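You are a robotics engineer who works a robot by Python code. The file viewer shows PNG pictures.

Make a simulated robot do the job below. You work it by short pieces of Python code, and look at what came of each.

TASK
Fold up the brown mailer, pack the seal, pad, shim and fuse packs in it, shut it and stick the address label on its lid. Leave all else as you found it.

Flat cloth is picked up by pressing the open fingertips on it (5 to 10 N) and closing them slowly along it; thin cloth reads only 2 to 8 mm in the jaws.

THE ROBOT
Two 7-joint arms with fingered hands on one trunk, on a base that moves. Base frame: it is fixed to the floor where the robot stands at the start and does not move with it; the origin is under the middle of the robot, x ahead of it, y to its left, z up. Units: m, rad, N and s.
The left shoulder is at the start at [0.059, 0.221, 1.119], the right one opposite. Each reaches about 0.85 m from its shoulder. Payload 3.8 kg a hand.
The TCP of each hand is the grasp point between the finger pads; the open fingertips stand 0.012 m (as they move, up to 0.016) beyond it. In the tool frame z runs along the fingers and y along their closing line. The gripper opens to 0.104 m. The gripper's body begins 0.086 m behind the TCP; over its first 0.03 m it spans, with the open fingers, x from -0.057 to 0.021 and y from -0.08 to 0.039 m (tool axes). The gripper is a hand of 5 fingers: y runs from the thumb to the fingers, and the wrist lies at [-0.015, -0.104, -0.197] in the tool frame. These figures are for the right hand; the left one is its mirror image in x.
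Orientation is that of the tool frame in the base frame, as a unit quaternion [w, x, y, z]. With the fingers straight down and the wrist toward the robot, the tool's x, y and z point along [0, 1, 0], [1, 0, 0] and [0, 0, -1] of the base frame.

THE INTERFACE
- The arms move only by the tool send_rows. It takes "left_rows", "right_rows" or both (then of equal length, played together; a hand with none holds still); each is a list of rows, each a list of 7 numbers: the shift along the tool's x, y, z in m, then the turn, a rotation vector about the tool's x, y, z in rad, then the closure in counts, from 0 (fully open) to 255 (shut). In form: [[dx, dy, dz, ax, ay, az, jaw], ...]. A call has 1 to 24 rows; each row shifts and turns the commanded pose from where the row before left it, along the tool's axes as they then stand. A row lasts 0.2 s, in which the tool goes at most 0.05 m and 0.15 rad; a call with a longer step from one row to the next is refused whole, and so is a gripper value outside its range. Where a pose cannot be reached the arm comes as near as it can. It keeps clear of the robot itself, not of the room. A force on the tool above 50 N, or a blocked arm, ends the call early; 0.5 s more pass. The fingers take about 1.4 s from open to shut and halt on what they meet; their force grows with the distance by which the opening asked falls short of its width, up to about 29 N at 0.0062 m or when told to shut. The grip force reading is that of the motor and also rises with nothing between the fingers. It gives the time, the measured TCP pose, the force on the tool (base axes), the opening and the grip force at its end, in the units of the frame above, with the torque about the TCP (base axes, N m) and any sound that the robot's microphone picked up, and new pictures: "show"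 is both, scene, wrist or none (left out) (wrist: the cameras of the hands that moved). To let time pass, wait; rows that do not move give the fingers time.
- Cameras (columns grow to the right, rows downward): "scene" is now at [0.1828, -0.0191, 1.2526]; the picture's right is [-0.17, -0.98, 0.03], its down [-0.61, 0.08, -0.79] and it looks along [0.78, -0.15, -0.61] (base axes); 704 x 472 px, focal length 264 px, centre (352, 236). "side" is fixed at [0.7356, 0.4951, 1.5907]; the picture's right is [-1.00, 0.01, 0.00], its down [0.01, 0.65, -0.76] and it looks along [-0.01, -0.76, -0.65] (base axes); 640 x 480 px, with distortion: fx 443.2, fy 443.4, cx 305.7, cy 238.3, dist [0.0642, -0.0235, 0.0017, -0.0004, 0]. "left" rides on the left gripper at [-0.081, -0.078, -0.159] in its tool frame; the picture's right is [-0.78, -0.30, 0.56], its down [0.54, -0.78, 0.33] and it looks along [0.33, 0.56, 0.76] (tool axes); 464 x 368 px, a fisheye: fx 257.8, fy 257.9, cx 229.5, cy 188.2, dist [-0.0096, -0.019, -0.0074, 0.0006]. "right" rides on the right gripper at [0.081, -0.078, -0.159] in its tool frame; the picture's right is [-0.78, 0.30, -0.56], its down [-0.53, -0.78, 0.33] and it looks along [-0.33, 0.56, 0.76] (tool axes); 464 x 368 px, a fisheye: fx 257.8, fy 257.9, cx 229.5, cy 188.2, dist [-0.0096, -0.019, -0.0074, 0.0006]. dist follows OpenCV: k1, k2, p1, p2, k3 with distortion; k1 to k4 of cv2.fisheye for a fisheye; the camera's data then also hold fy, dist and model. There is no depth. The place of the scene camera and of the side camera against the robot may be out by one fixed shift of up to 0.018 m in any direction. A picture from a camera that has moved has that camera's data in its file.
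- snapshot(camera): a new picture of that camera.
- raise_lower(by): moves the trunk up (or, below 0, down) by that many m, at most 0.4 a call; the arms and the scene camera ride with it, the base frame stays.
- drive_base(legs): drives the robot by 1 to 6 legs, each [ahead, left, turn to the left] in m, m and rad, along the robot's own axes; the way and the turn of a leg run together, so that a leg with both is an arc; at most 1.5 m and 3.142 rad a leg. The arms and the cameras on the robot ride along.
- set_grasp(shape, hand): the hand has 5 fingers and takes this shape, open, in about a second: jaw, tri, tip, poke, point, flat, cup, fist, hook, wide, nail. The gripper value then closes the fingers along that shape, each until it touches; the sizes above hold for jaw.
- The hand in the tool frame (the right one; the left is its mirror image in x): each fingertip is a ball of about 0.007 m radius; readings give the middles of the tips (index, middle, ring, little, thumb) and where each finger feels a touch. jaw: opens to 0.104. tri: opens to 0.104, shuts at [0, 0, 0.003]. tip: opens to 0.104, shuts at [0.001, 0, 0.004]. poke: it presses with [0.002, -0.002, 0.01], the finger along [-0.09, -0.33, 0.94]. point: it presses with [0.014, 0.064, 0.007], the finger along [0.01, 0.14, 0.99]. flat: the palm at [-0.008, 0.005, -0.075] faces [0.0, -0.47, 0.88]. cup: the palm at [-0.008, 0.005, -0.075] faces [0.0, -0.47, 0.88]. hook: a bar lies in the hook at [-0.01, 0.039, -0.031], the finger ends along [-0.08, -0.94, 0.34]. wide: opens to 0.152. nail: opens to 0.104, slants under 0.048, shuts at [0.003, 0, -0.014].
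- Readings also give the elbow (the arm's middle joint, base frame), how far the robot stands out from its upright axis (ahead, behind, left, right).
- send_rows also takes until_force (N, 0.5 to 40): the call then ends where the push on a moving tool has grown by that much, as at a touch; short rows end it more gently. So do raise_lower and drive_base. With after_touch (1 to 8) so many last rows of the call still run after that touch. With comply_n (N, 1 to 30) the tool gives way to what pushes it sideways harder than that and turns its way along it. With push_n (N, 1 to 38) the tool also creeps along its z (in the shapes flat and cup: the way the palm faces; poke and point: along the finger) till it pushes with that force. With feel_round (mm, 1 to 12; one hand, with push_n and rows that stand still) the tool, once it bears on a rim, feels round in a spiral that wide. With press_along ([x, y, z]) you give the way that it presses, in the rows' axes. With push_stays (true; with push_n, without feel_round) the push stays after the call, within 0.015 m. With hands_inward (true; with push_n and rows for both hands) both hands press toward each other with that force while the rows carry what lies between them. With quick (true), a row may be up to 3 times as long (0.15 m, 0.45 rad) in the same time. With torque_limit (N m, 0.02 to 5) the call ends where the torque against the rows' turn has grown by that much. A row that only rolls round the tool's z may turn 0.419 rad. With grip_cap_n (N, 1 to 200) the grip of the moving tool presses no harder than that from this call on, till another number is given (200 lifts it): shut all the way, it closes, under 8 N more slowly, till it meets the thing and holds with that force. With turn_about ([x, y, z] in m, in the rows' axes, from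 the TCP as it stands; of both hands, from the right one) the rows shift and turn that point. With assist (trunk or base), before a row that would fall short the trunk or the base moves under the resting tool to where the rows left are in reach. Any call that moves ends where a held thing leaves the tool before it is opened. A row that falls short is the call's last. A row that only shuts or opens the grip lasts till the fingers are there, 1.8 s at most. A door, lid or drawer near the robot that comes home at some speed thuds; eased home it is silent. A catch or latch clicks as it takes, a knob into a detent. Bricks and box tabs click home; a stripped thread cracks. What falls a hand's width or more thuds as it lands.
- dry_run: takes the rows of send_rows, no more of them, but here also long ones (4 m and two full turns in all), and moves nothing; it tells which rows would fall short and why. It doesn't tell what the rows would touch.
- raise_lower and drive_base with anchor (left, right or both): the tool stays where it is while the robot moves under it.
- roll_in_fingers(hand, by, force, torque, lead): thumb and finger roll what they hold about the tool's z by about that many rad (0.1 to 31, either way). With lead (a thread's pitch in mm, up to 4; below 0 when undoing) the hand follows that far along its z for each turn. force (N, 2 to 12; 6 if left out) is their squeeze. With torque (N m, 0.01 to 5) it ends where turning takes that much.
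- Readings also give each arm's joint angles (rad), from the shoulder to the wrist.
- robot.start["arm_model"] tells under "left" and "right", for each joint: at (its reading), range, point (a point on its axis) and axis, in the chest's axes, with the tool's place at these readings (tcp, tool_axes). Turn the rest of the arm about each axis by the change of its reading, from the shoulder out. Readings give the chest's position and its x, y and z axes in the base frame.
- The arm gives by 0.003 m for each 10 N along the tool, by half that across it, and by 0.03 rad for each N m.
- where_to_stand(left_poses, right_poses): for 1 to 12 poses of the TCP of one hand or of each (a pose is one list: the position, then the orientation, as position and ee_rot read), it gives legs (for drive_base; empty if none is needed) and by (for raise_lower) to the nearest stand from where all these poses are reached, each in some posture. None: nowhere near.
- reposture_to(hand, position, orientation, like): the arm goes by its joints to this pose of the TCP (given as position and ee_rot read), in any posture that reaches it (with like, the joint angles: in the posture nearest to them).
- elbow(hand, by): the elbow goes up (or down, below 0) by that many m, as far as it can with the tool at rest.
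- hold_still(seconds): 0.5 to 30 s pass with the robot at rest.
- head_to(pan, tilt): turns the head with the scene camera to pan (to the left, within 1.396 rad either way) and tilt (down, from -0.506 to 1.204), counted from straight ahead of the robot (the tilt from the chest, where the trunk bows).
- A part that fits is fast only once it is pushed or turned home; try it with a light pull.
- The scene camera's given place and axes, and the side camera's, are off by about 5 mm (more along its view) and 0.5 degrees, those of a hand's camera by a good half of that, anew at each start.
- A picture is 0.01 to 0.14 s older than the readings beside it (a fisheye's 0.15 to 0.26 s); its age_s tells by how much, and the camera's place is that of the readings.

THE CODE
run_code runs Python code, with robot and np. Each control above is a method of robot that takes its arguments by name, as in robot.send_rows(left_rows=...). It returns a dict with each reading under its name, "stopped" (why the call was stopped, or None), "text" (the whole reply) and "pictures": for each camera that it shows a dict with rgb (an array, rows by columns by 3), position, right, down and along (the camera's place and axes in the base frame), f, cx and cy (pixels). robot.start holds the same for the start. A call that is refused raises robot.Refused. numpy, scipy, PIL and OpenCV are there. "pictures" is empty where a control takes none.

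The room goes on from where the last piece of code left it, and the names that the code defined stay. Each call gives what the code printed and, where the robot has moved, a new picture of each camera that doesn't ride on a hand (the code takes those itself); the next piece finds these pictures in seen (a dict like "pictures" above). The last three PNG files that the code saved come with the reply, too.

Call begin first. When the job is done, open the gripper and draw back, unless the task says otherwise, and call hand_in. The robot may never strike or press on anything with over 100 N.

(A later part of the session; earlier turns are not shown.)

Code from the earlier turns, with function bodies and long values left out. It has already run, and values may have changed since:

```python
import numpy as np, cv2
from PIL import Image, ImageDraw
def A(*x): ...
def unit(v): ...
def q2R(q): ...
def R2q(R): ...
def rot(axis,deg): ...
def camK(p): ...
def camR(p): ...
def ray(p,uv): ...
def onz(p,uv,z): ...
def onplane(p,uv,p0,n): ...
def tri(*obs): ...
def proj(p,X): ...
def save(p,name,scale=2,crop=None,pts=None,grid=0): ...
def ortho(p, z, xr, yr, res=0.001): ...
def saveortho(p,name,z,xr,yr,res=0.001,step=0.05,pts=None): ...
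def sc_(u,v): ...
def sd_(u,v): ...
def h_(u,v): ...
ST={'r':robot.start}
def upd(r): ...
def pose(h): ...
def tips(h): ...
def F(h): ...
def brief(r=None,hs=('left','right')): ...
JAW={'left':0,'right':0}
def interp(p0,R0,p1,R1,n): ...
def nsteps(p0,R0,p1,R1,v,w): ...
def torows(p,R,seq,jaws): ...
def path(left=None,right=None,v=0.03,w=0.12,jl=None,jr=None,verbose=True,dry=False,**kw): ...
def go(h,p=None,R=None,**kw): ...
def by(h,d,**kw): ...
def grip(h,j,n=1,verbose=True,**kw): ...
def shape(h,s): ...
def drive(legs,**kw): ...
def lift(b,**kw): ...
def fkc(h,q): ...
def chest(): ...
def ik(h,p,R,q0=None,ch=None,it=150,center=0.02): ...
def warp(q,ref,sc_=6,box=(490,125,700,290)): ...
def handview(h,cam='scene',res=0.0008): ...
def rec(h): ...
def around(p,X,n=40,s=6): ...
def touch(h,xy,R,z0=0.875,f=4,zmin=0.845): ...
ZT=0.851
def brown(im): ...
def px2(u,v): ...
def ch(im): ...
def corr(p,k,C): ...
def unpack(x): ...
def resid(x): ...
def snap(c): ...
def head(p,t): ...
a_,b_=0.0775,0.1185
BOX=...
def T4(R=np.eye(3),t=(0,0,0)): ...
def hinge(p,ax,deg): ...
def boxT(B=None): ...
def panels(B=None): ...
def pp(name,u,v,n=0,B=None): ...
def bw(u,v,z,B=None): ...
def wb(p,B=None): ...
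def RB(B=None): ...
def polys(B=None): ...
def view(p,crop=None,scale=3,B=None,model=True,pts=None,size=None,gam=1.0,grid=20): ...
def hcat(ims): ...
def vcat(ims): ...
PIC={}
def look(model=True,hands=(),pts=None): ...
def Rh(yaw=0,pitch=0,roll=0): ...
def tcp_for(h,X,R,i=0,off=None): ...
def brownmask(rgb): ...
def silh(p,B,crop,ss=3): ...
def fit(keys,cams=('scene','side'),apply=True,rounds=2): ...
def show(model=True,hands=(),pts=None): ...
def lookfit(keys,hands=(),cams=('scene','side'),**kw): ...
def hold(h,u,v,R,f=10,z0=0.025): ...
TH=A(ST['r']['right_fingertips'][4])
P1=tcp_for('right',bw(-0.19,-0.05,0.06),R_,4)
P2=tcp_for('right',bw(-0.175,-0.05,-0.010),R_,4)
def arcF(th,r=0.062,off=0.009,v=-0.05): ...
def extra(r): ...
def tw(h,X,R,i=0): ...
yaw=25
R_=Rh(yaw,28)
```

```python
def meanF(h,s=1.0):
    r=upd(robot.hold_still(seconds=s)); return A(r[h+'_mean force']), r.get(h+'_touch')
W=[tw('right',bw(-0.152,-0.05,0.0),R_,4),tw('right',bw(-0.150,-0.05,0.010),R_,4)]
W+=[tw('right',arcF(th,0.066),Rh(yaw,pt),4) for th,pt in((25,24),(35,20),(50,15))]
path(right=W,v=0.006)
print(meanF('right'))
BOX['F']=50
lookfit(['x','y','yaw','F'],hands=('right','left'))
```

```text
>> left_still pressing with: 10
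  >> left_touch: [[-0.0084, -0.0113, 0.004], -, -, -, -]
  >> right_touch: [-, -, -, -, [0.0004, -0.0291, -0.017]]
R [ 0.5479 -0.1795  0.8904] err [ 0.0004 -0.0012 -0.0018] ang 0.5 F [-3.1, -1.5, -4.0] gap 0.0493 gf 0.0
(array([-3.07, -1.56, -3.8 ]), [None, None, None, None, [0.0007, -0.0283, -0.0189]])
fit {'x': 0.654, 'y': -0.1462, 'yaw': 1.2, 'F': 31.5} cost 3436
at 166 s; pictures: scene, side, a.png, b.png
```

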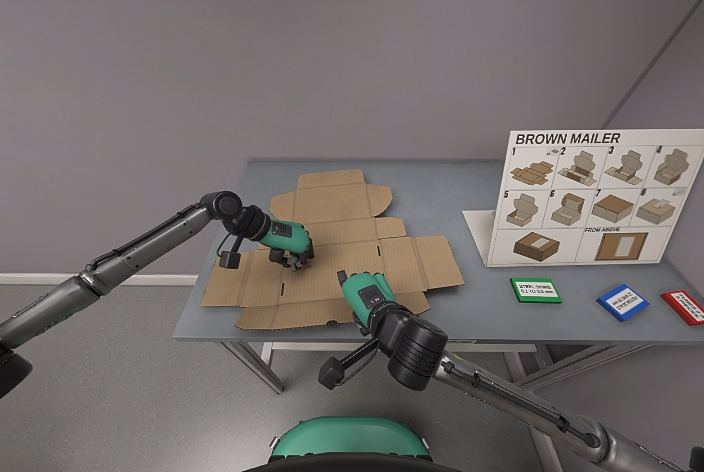

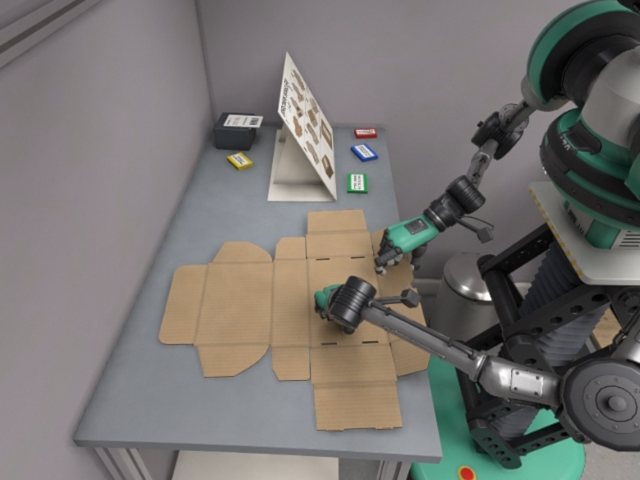

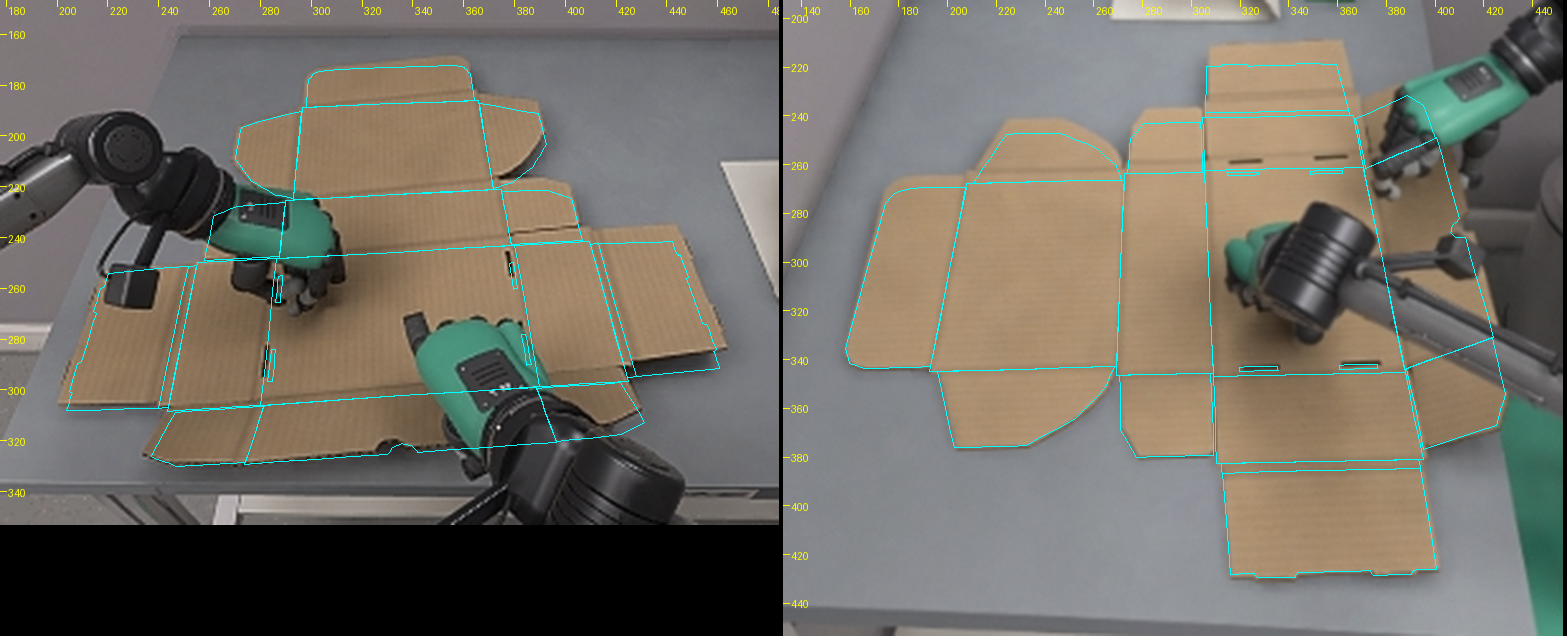

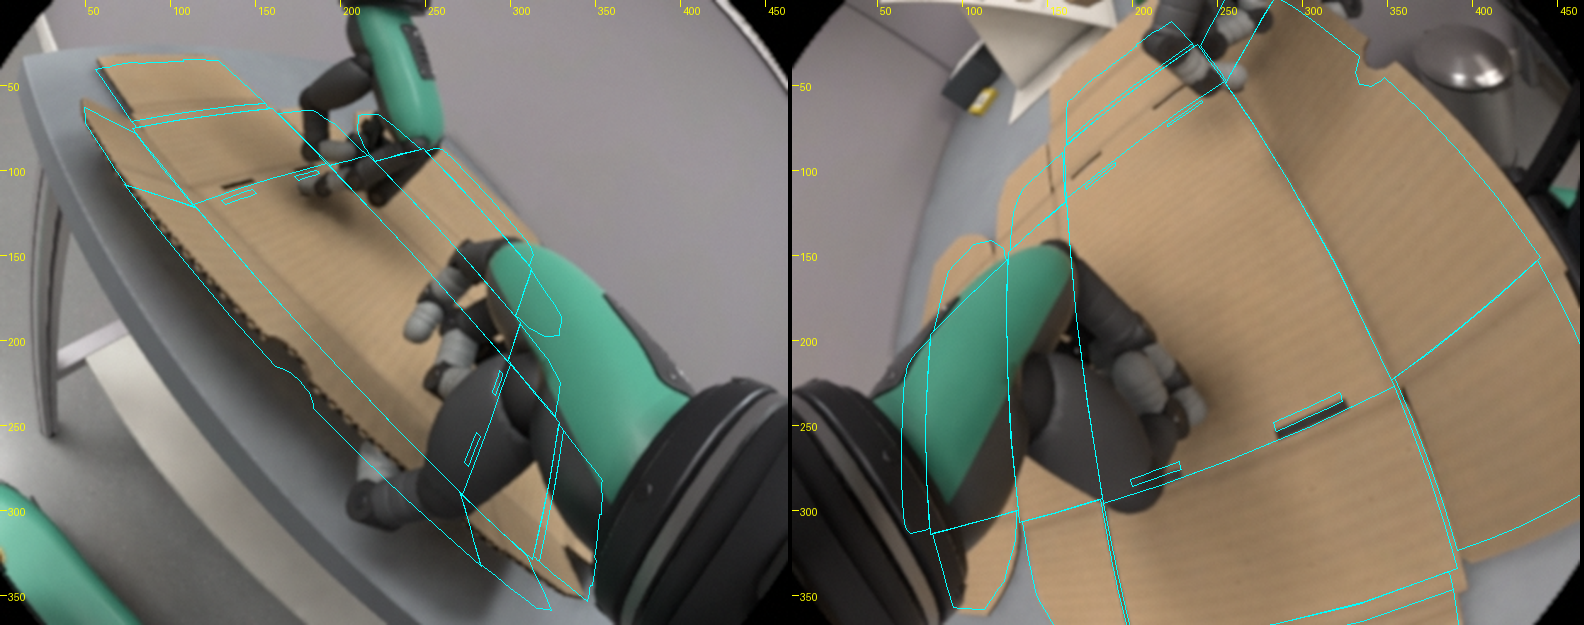

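```python
BOX.update(z=0.01,roll=-3,pitch=1)
fit(['x','y','yaw','F','z','pitch','roll'],cams=('scene','side','right'))
print(ST['r']['left_fingertips'],F('left'))
for i in range(4):
    by('right',[-0.004,0,-0.009],v=0.005,verbose=False); print(wb(tips('right')[4]),meanF('right',0.5))
BOX.update(z=0,roll=0,pitch=0,F=15)
lookfit(['x','y','yaw','F'],hands=('right','left'),cams=('scene','side','right'))
```

```text
fit {'x': 0.6522, 'y': -0.1423, 'yaw': 1.0, 'F': 23.9, 'z': 0.0175, 'pitch': 1.5, 'roll': -3.0} cost 3465
[[-0.0045, -0.0102, -0.0029], [0.0093, -0.0034, -0.047], [0.0249, -0.0068, -0.0551], [0.0366, -0.0083, -0.061], [-0.0058, -0.0034, -0.0418]] [ 2.2  1.1 10.5]
[-0.1392 -0.0461  0.0356] (array([-0.76, -1.65, -2.76]), [None, None, None, None, [0.0006, -0.0289, -0.0184]])
[-0.1446 -0.0469  0.0263] (array([-0.58, -0.74, -2.33]), [None, None, None, None, [0.0002, -0.028, -0.0185]])
[-0.1504 -0.0456  0.0191] (array([ 0.24,  0.11, -1.96]), [None, None, None, None, [0.0002, -0.0289, -0.0194]])
[-0.1528 -0.0456  0.0107] (array([ 0.04, -0.21, -0.78]), [None, None, None, None, [-0.0006, -0.0279, -0.0182]])
fit {'x': 0.6521, 'y': -0.1439, 'yaw': 0.8, 'F': 13.1} cost 2866
at 172 s; pictures: scene, side, a.png, b.png
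```

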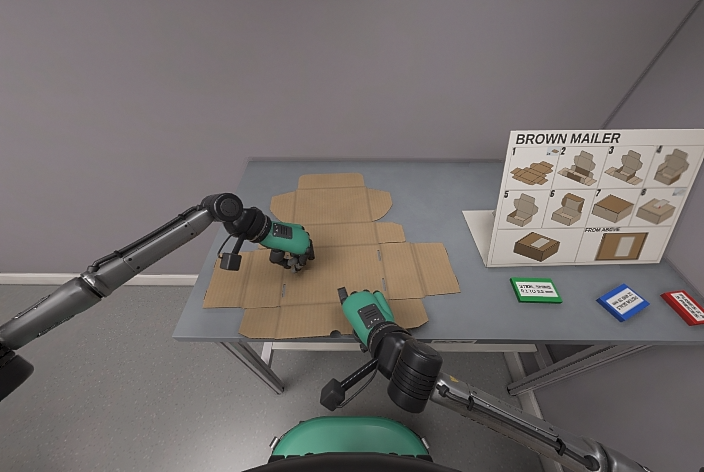

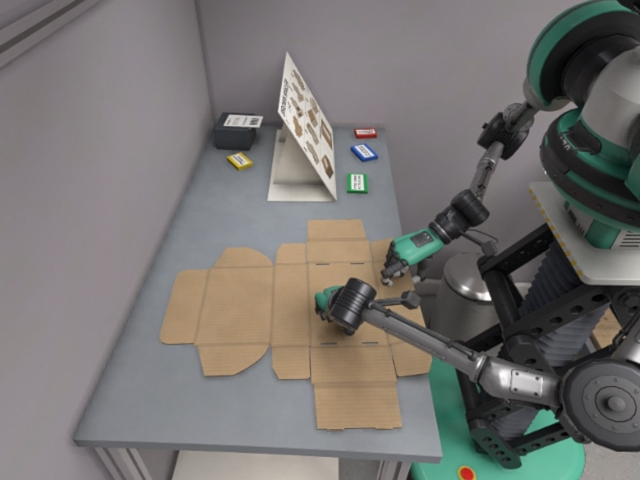

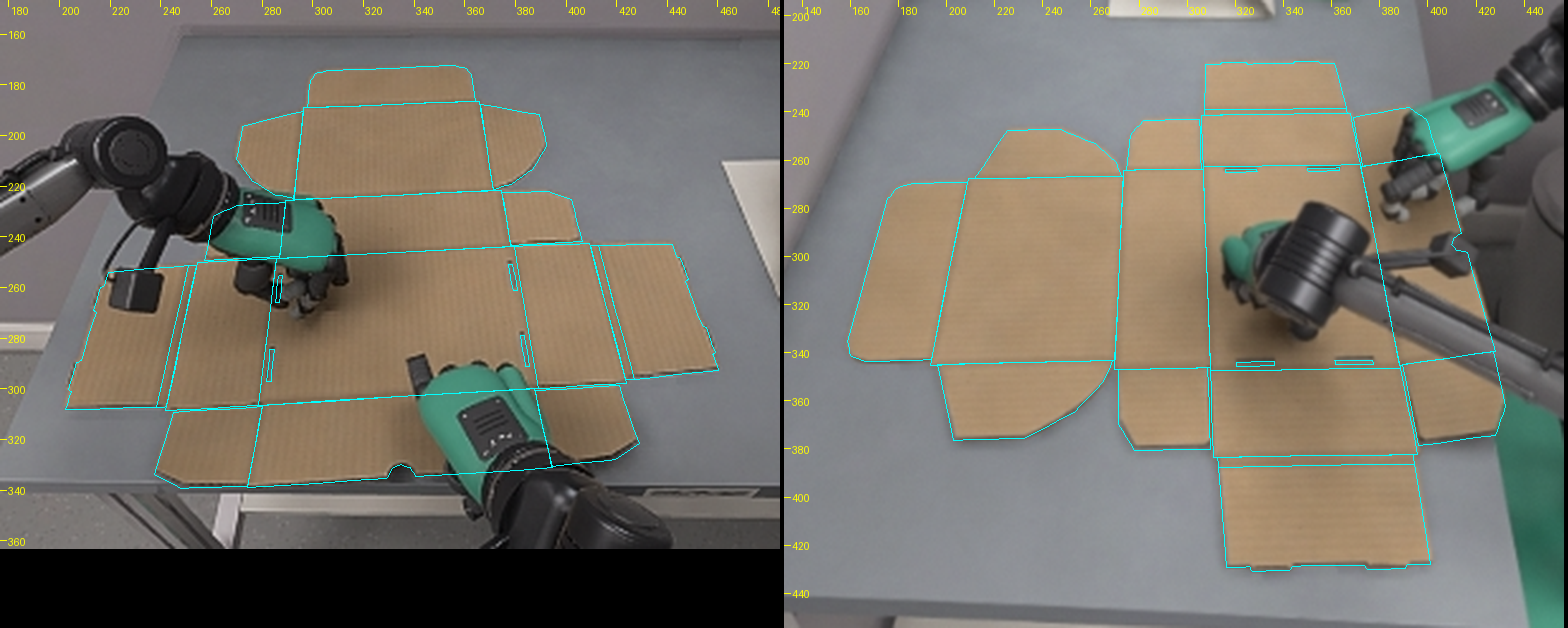

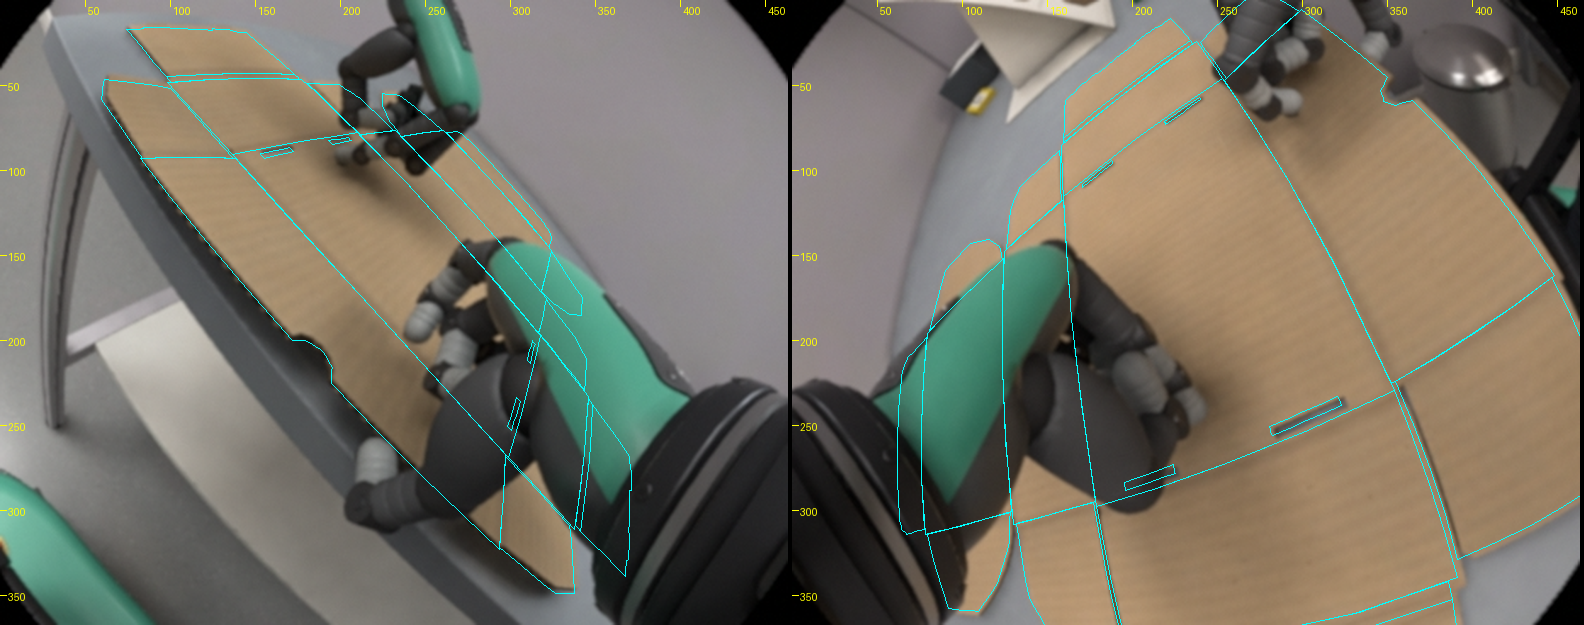

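```python
src5=r'''
MCP=A([[0.009,0.031,-0.078],[-0.010,0.034,-0.076],[-0.029,0.031,-0.078],[-0.046,0.024,-0.083],[0.005,-0.026,-0.090]])
def seg(a,b,r,nm,n=None):
    a=A(a);b=A(b); n=n or max(2,int(np.linalg.norm(b-a)/(r*0.8))+2)
    return [(a+(b-a)*t,r,nm) for t in np.linspace(0,1,n)]
def handS(h,ft=None):
    ft=A(ft if ft is not None else ST['r'][h+'_fingertips']).copy(); m=A(1,1,1) if h=='right' else A(-1,1,1); ft*=m
    S=[]
    for i,nm in enumerate(('idx','mid','ring','lit','thumb')):
        a=MCP[i]; t=ft[i]; l=(0.046,0.030,0.018) if i<3 else ((0.038,0.025,0.018) if i==3 else (0.040,0.036,0.022))
        d=t-a; D=np.linalg.norm(d); e=d/D; o=A(0,e[2],-e[1])*(1 if i<4 else -1); o=unit(o)
        best=None
        for k in np.linspace(0,1.8,37):
            k1,k2=(k,0.8*k) if i<4 else ((0.3*k,1.2*k) if D>0.07 else (k,0.6*k))
            pts=np.cumsum([[0,0],[l[0],0],[l[1]*np.cos(k1),-l[1]*np.sin(k1)],[l[2]*np.cos(k1+k2),-l[2]*np.sin(k1+k2)]],0)
            er=abs(np.linalg.norm(pts[-1])-D)
            if best is None or er<best[0]: best=(er,pts)
        pts=best[1]; an=-np.arctan2(pts[-1,1],pts[-1,0]); pts=pts@np.array([[np.cos(an),np.sin(an)],[-np.sin(an),np.cos(an)]])*D/np.linalg.norm(pts[-1])
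        J=[a+e*x+o*y for x,y in pts]
        S+=seg(J[0],J[1],0.010 if i<4 else 0.015,nm+'1')+seg(J[1],J[2],0.009 if i<4 else 0.010,nm+'2')+seg(J[2],J[3],0.008,nm+'3')
    for x,i in((0.003,0),(-0.017,1),(-0.038,3)): S+=seg((x*0.7-0.005,-0.04,-0.125),MCP[i]+A(0,-0.004,-0.004),0.017,'palm')
    S+=seg((-0.015,-0.063,-0.148),(-0.015,-0.085,-0.175),0.038,'flange',2)+seg((-0.04,-0.104,-0.205),(0.01,-0.104,-0.205),0.035,'wrist',3)
    S+=[(A(0.085,-0.085,-0.168),0.028,'cam')]+seg((0.02,-0.085,-0.17),(0.075,-0.085,-0.175),0.012,'cam')
    return np.array([s[0]*m for s in S]),np.array([s[1] for s in S]),[s[2] for s in S]
def handW(h,pr=None,HS=None):
    p,R=pr or pose(h); C,r,n=HS or handS(h); return p+C@R.T,r,n
def polydist(C,T,pl):
    L=(C-T[:3,3])@T[:3,:3]; pl=A(pl); q=L[:,:2]; d=np.full(len(q),9.); ins=np.zeros(len(q),bool)
    for a,b in zip(pl,np.roll(pl,-1,0)):
        t=np.clip((q-a)@(b-a)/((b-a)@(b-a)),0,1); d=np.minimum(d,np.linalg.norm(q-a-t[:,None]*(b-a),axis=1))
        if a[1]!=b[1]: ins^=((a[1]>q[:,1])!=(b[1]>q[:,1]))&(q[:,0]<(b[0]-a[0])*(q[:,1]-a[1])/(b[1]-a[1])+a[0])
    d[ins]=0; return np.hypot(d,L[:,2])-0.0015
def clear(h,pr=None,HS=None,B=None,thr=0.008,other=None):
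    C,r,n=handW(h,pr,HS); out=[]
    for k,(T,pl) in panels(B).items():
        if k.startswith('slot'): continue
        d=polydist(C,T,pl)-r; s={}
        for i in np.argsort(d):
            if d[i]<thr and n[i] not in s and len(s)<3: s[n[i]]=int(round(d[i]*1000))
        if s: out.append('%s:%s'%(k,','.join('%s %d'%x for x in s.items())))
    d=np.where(C[:,0]+r>0.503+0.056*(C[:,1]+0.15),C[:,2]-ZT-r,1); i=d.argmin()
    if d[i]<thr: out.append('table:%s %d'%(n[i],d[i]*1000))
    C2,r2,n2=other or handW('left' if h=='right' else 'right')
    D=np.linalg.norm(C[:,None]-C2[None],axis=2)-r[:,None]-r2[None]; i,j=np.unravel_index(D.argmin(),D.shape)
    out.append('other:%s-%s %d'%(n[i],n2[j],D[i,j]*1000))
    return ' | '.join(out)
def drawhands(p,im,crop,scale):
    im=Image.fromarray(im); d=ImageDraw.Draw(im)
    for h in('left','right'):
        C,r,n=handW(h); uv=proj(p,C); z=(C-p['position'])@p['along']
        for (u,v),rr,zz in zip(uv,r,z):
            U=(u+.5-crop[0])*scale;V=(v+.5-crop[1])*scale;s=rr/zz*p['f']*scale
            if zz>0.05: d.ellipse([U-s,V-s,U+s,V+s],outline=(255,255,0))
    return np.array(im)
'''
open('lib5.py','w').write(src5); exec(src5)
by('left',[0,0,0.045],verbose=False)
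shape('left','jaw'); grip('left',255,verbose=False)
R_=Rh(-85); print(clear('left',(bw(-0.005,0.025,0.013),R_)))
hold('left',-0.005,0.025,R_,f=18,z0=0.03)
brief(); print(ST['r']['left_fingertips'])
lookfit(['x','y','yaw','F'])
ims=[]
for c,cr in(('scene',(200,170,470,440)),('side',(270,170,540,440))): ims.append(drawhands(PIC[c],view(PIC[c],cr,2.8,model=False),cr,2.8))
save(hcat(ims),'b.png',1)
```

```text
base:idx3 -3,mid3 -2,thumb3 -1 | table:idx3 0 | other:palm-idx1 45
hold [-0.0021  0.0219  0.0125] [-2.4  0.2 17.1]
L [0.6497, -0.122, 0.8635] F [-2.4, 0.2, 17.1] gap 0.0 gf 29.0 jaw q [0.658, 0.607, -0.935, 1.578, 1.297, -1.063, -0.813]
R [0.5308, -0.178, 0.8567] F [-1.3, -0.1, 0.4] gap 0.0486 gf 0.0 nail q [0.093, 0.635, -1.044, 2.162, -0.325, -0.974, 0.918]
  >> left_mean force: [-1.67, 0.14, 14.02]
  >> left_still pressing with: 18
  >> right_mean force: [-0.29, -0.08, -0.15]
[[-0.0084, 0.0025, 0.0029], [0.0099, 0.0018, 0.0029], [0.0288, 0.0042, -0.0002], [0.043, 0.0061, -0.0117], [0.0004, 0.0044, -0.001]]
fit {'x': 0.6557, 'y': -0.1446, 'yaw': 1.1, 'F': 12.1} cost 1163
at 184 s; pictures: scene, side, a.png, b.png
```

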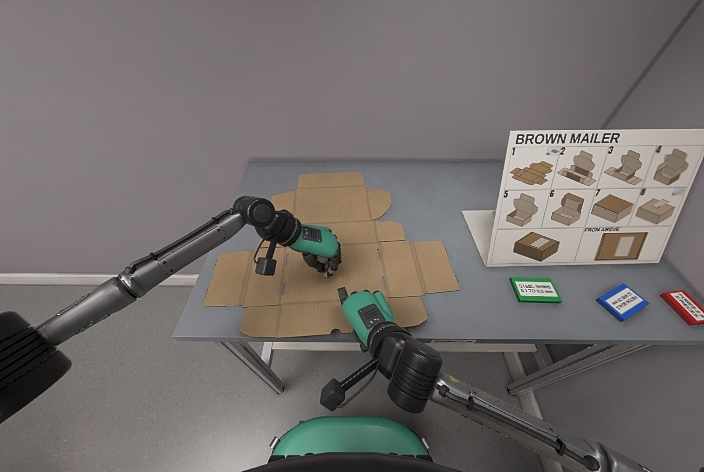

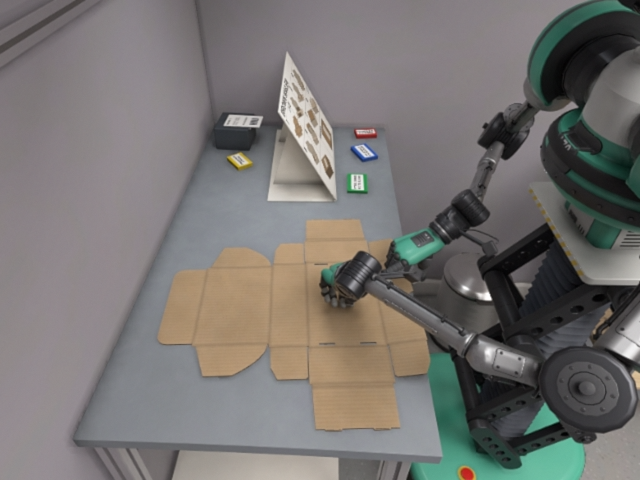

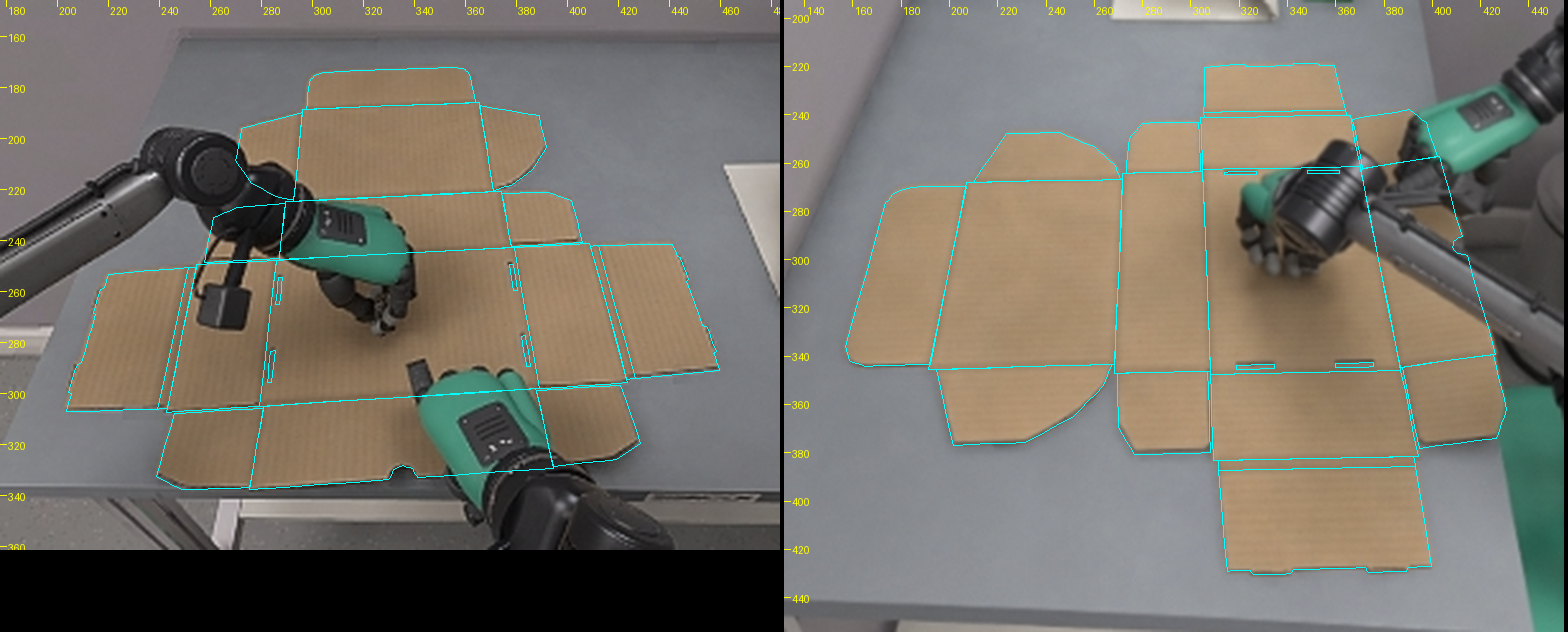

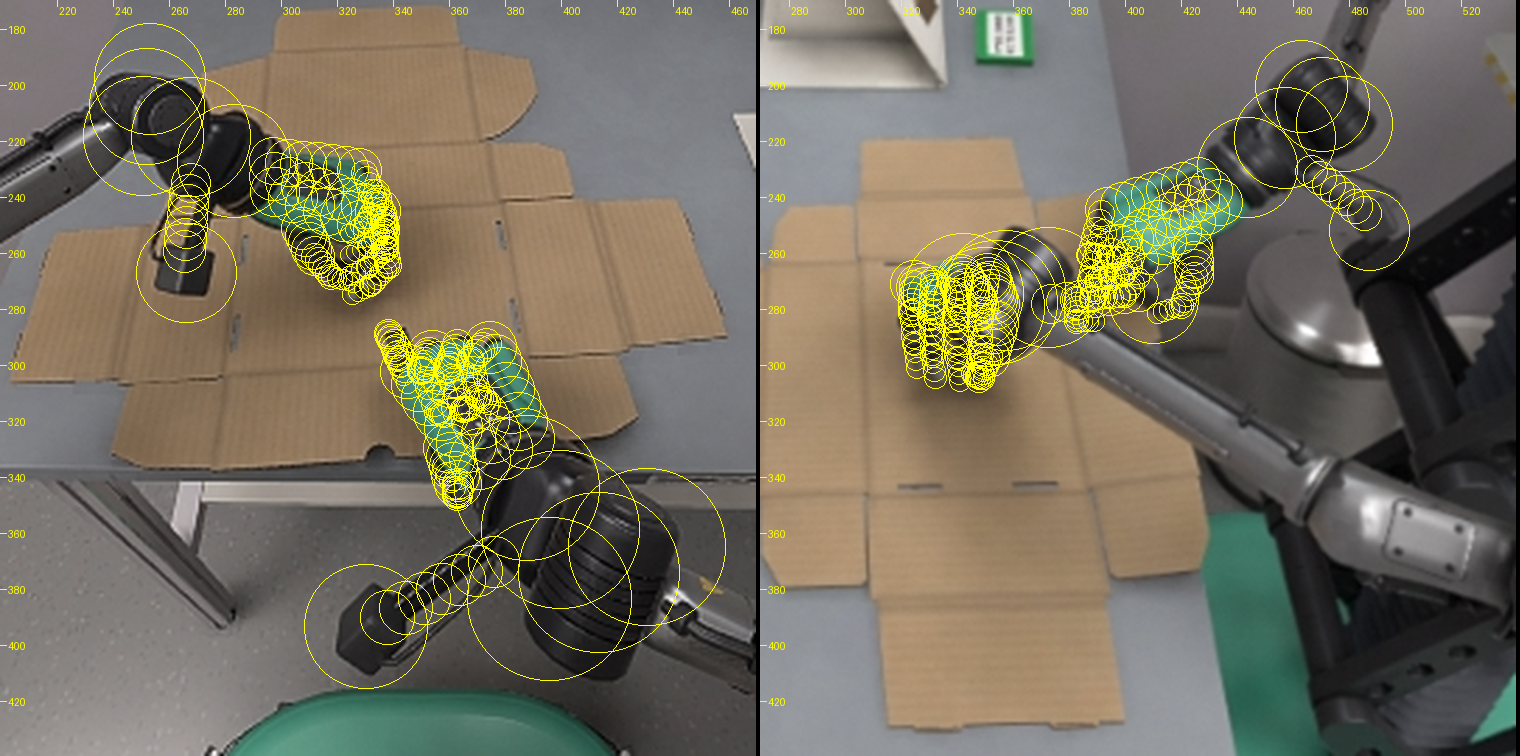

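```python
print(wb(tips('right')[4]))
yaw=8
W=[tw('right',bw(-0.158,-0.055,0.0095),Rh(15,22),4),tw('right',bw(-0.148,-0.055,0.0105),Rh(15,22),4)]
plan=((25,20),(37,18),(50,15),(62,12),(75,10),(90,10),(105,10),(118,10))
W+=[tw('right',arcF(th,0.066,v=-0.055),Rh(yaw,pt),4) for th,pt in plan]
for w,th in zip(W,[12,12]+[x[0] for x in plan]): print(th,clear('right',w,B=dict(BOX,F=th)))
path(right=W,dry=True)
path(right=W[:5],v=0.006); print(meanF('right'))
BOX['F']=48
lookfit(['x','y','yaw','F'],hands=('right','left'))
```

```text
[-0.1583 -0.0433  0.0108]
12 F:thumb3 0 | table:thumb3 1 | other:idx1-palm 53
12 F:thumb3 -4,thumb2 7 | table:thumb3 1 | other:idx1-palm 43
25 F:thumb3 -1,thumb2 7 | other:idx1-palm 36
37 F:thumb3 -1 | other:idx1-palm 28
50 F:thumb3 -1 | other:idx1-palm 19
62 F:thumb3 -1 | other:idx1-palm 12
75 F:thumb3 -1 | other:idx1-palm 9
90 F:thumb3 -1 | other:idx2-palm 10
105 F:thumb3 -1 | other:idx2-palm 9
118 F:thumb3 0 | other:idx2-palm 14
every row is in reach
right fingertips at the last pose, as now bent (base frame): [[0.665, -0.19, 0.924], [0.627, -0.206, 0.952], [0.625, -0.223, 0.959], [0.625, -0.234, 0.966], [0.604, -0.201, 0.914]]
  >> left_still pressing with: 18
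  >> right_touch: [-, -, -, -, [0.0, -0.0268, -0.0172]]
R [ 0.5639 -0.197   0.8913] err [-0.0006 -0.0007 -0.0006] ang 0.3 F [-3.4, 0.4, -4.1] gap 0.0492 gf 0.1
(array([-2.66, -0.21, -3.04]), [None, None, None, None, [0.0001, -0.0263, -0.0171]])
fit {'x': 0.6569, 'y': -0.1449, 'yaw': 1.6, 'F': 47.7} cost 1039
at 188 s; pictures: scene, side, a.png, b.png
```

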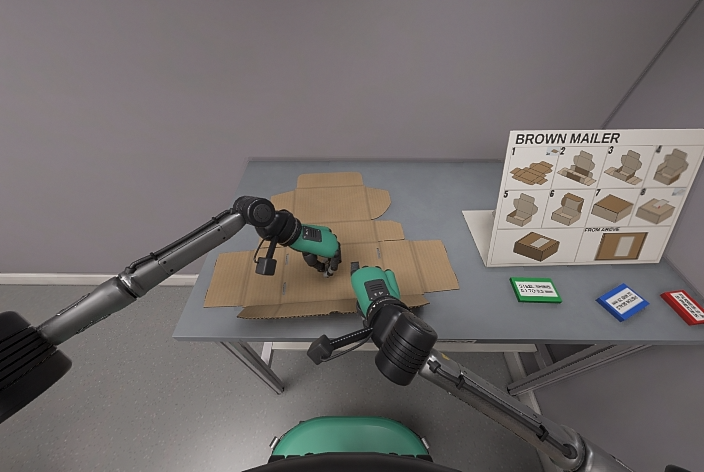

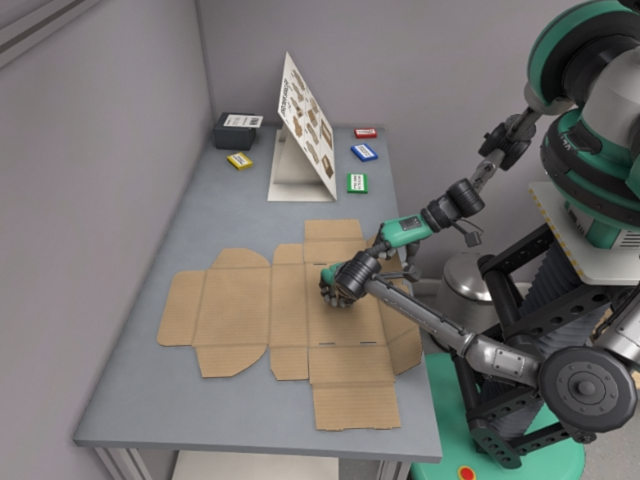

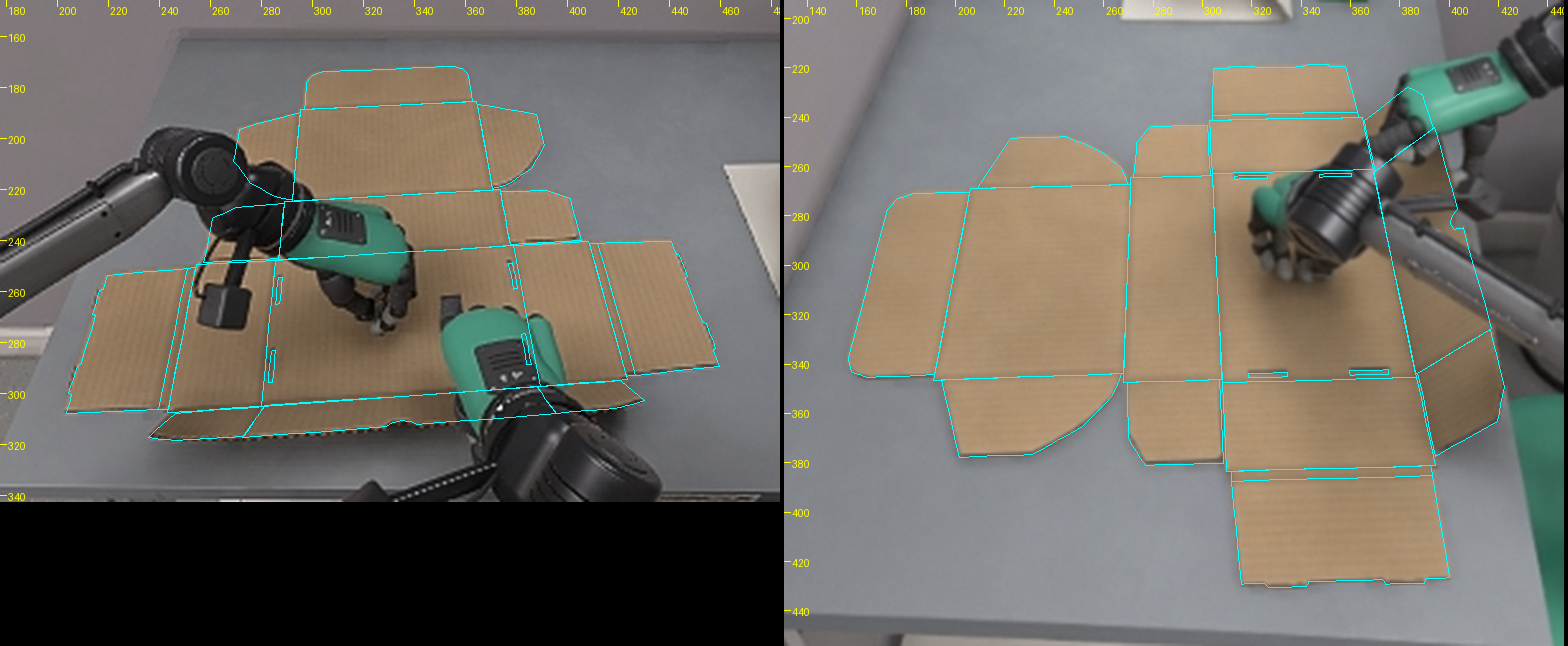

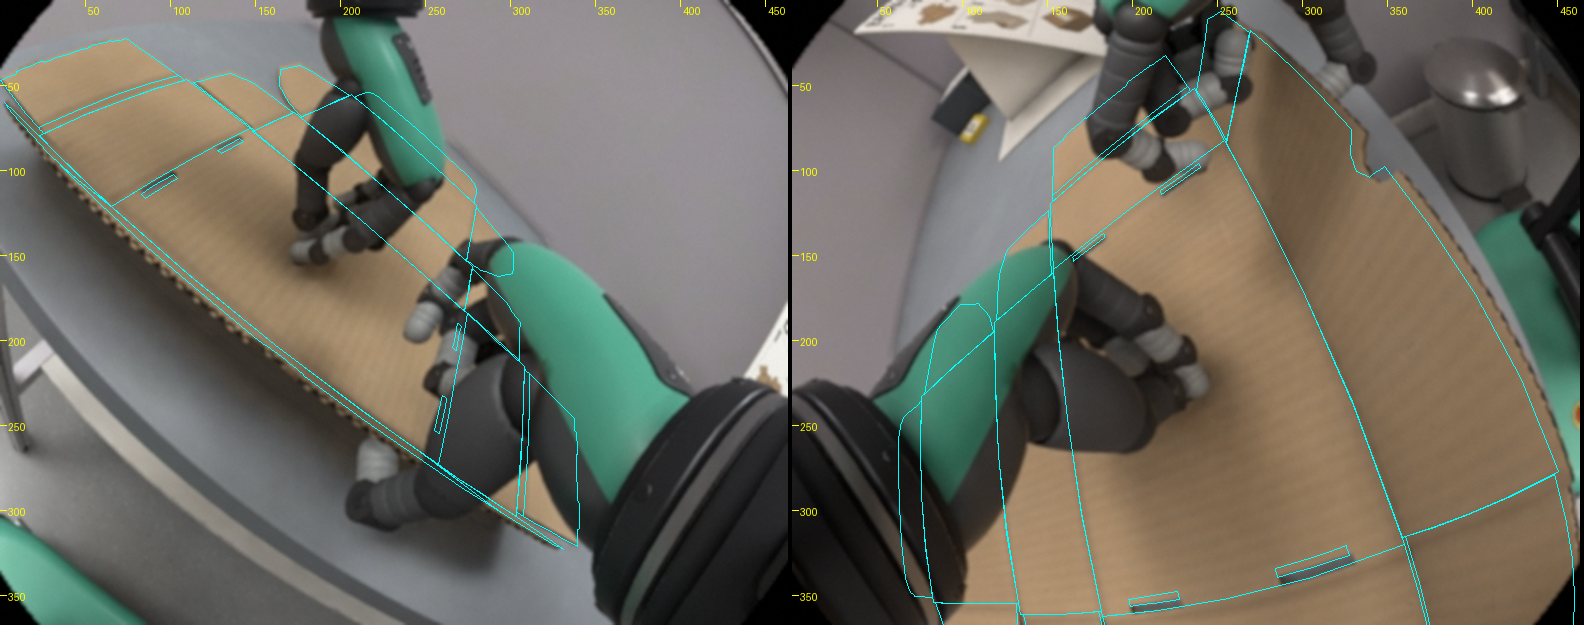

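```python
for th in (62,75,90,100,110):
    path(right=[tw('right',arcF(th,0.066,v=-0.06),Rh(6,10),4)],v=0.006,verbose=False); print(th,meanF('right',0.5),F('left'))
BOX['F']=108
lookfit(['x','y','yaw','F'],hands=('right','left'),cams=('scene','side','left'))
for th in (100,90,80,70):
    path(right=[tw('right',arcF(th,0.066,v=-0.06),Rh(6,10),4)],v=0.006,verbose=False); print(th,meanF('right',0.5))
BOX['F']=85
lookfit(['x','y','yaw','F'],hands=('right','left'),cams=('scene','side','left'))
```

```text
62 (array([-2.93,  1.4 , -2.47]), [None, None, None, None, [0.0003, -0.0273, -0.0154]]) [ 0.8 -0.7 18.9]
75 (array([-3.37,  1.4 , -1.12]), [None, None, None, None, [0.0001, -0.0262, -0.0136]]) [ 0.6 -0.9 18.3]
90 (array([-3.26, -0.49, -1.01]), [None, None, None, None, [0.0001, -0.0266, -0.0135]]) [ 0.3  0.4 17.5]
100 (array([-3.69, -1.26, -0.41]), [None, None, None, None, [-0.0014, -0.0266, -0.0064]]) [-0.6  0.3 17.6]
110 (array([-3.71,  0.58, -0.07]), [None, None, None, None, [-0.0013, -0.027, -0.0046]]) [ 1.  -1.5 18.3]
fit {'x': 0.6567, 'y': -0.1448, 'yaw': 1.9, 'F': 108.9} cost 2397
100 (array([-2.03,  0.46,  0.95]), [None, None, None, None, [-0.0027, -0.027, -0.0054]])
90 (array([-1.3 , -0.21,  0.66]), [None, None, None, None, [-0.0003, -0.0261, -0.0139]])
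80 (array([-0.44,  0.09, -0.05]), None)
70 (array([ 0.26, -0.14, -0.02]), None)
fit {'x': 0.6576, 'y': -0.1451, 'yaw': 2.0, 'F': 70.7} cost 3897
at 202 s; pictures: scene, side, a.png, b.png
```

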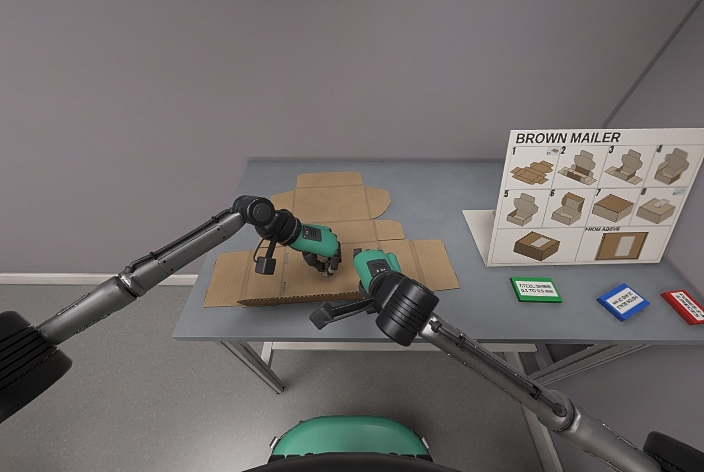

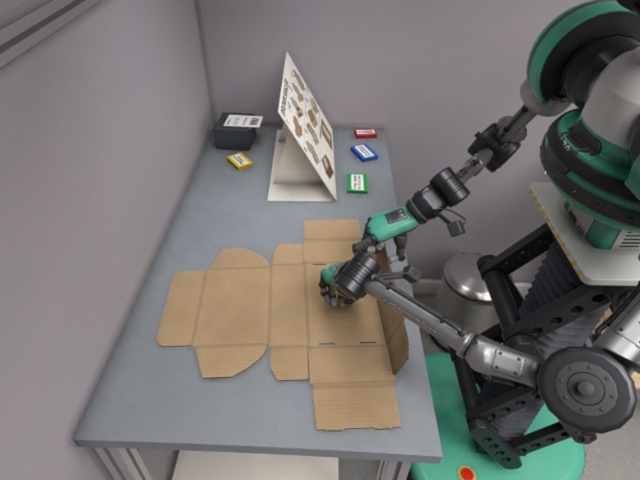

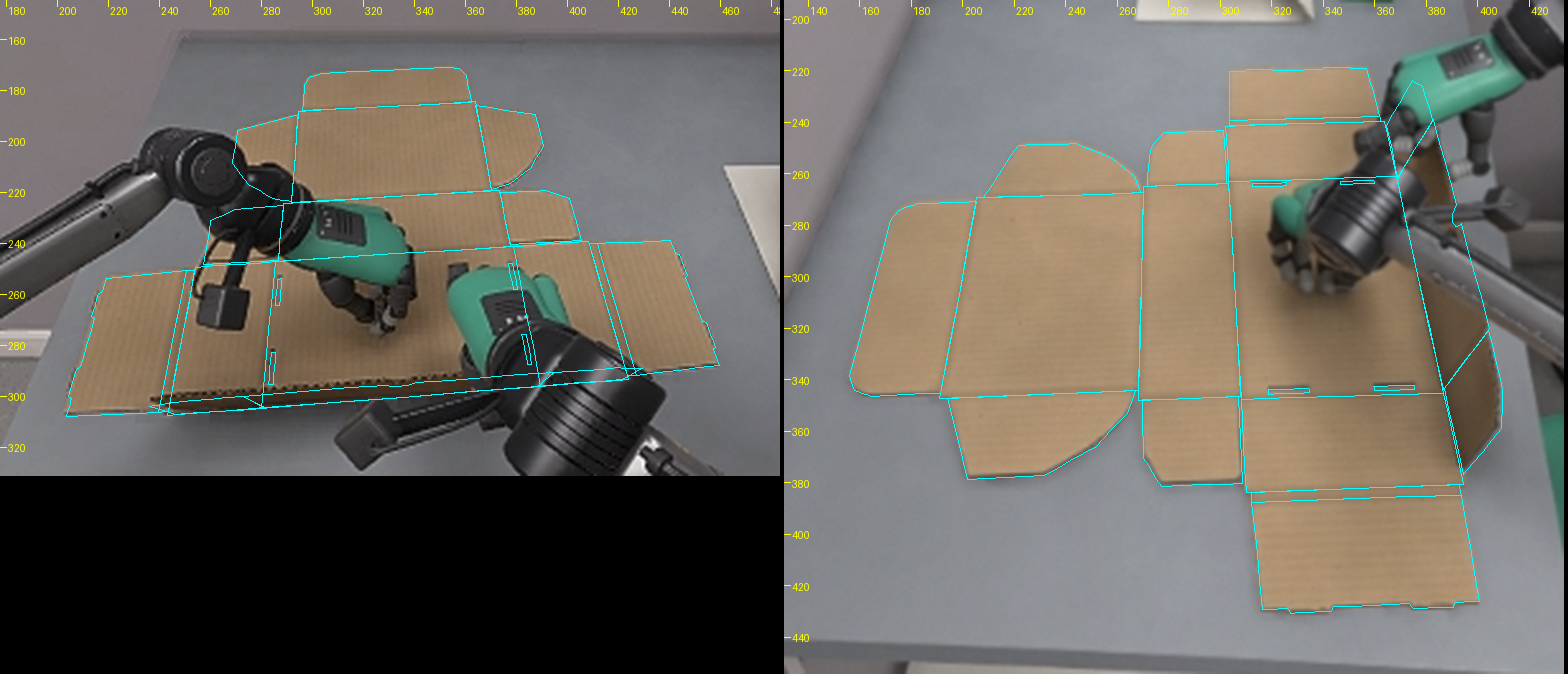

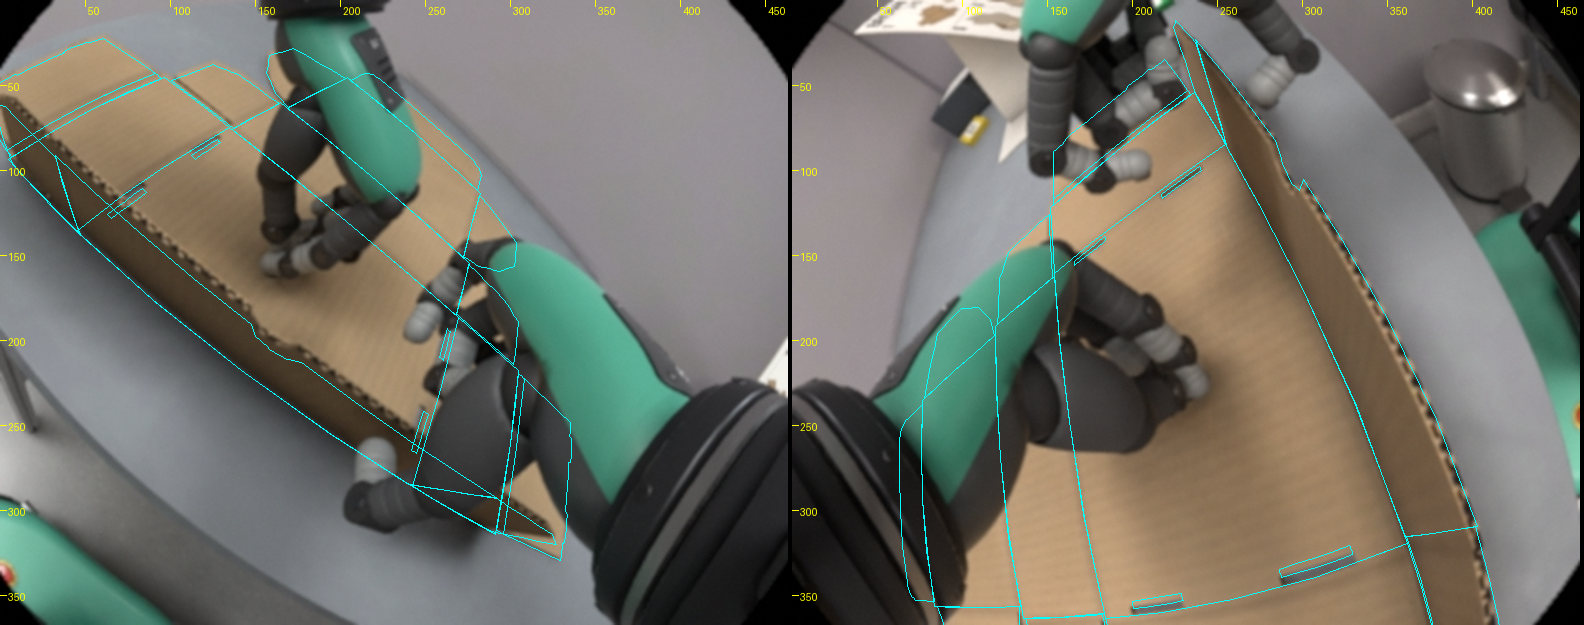

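```python
BOX['F']=82
print(clear('right',tw('right',arcF(119,0.064,v=-0.06),Rh(6,10),4),B=dict(BOX,F=119)))
path(right=[tw('right',arcF(th,0.065,v=-0.06),Rh(6,10),4) for th in (85,100,110,119)],v=0.006,verbose=False); print(meanF('right',1.0))
for th in (105,96,92,88,84,75):
    path(right=[tw('right',arcF(th,0.065,v=-0.06),Rh(6,10),4)],v=0.006,verbose=False); print(th,meanF('right',0.5))
BOX['F']=90
lookfit(['x','y','yaw'],hands=('right','left'))
```

```text
F:thumb3 0 | other:idx1-palm 23
(array([-3.69,  0.14,  0.45]), [None, None, None, None, [-0.0033, -0.0279, -0.005]])
105 (array([-1.29, -0.13,  0.55]), [None, None, None, None, [-0.003, -0.0266, -0.0057]])
96 (array([-0.5 ,  0.04, -0.16]), [None, None, None, None, [0.0, -0.0255, -0.0123]])
92 (array([-0.62, -0.15, -0.56]), [None, None, None, None, [-0.0006, -0.0251, -0.0128]])
88 (array([0.16, 0.6 , 0.17]), None)
84 (array([ 0.  , -0.12, -0.3 ]), None)
75 (array([-0.04, -0.21,  0.01]), None)
fit {'x': 0.657, 'y': -0.1448, 'yaw': 1.8} cost 898
at 214 s; pictures: scene, side, a.png, b.png
```

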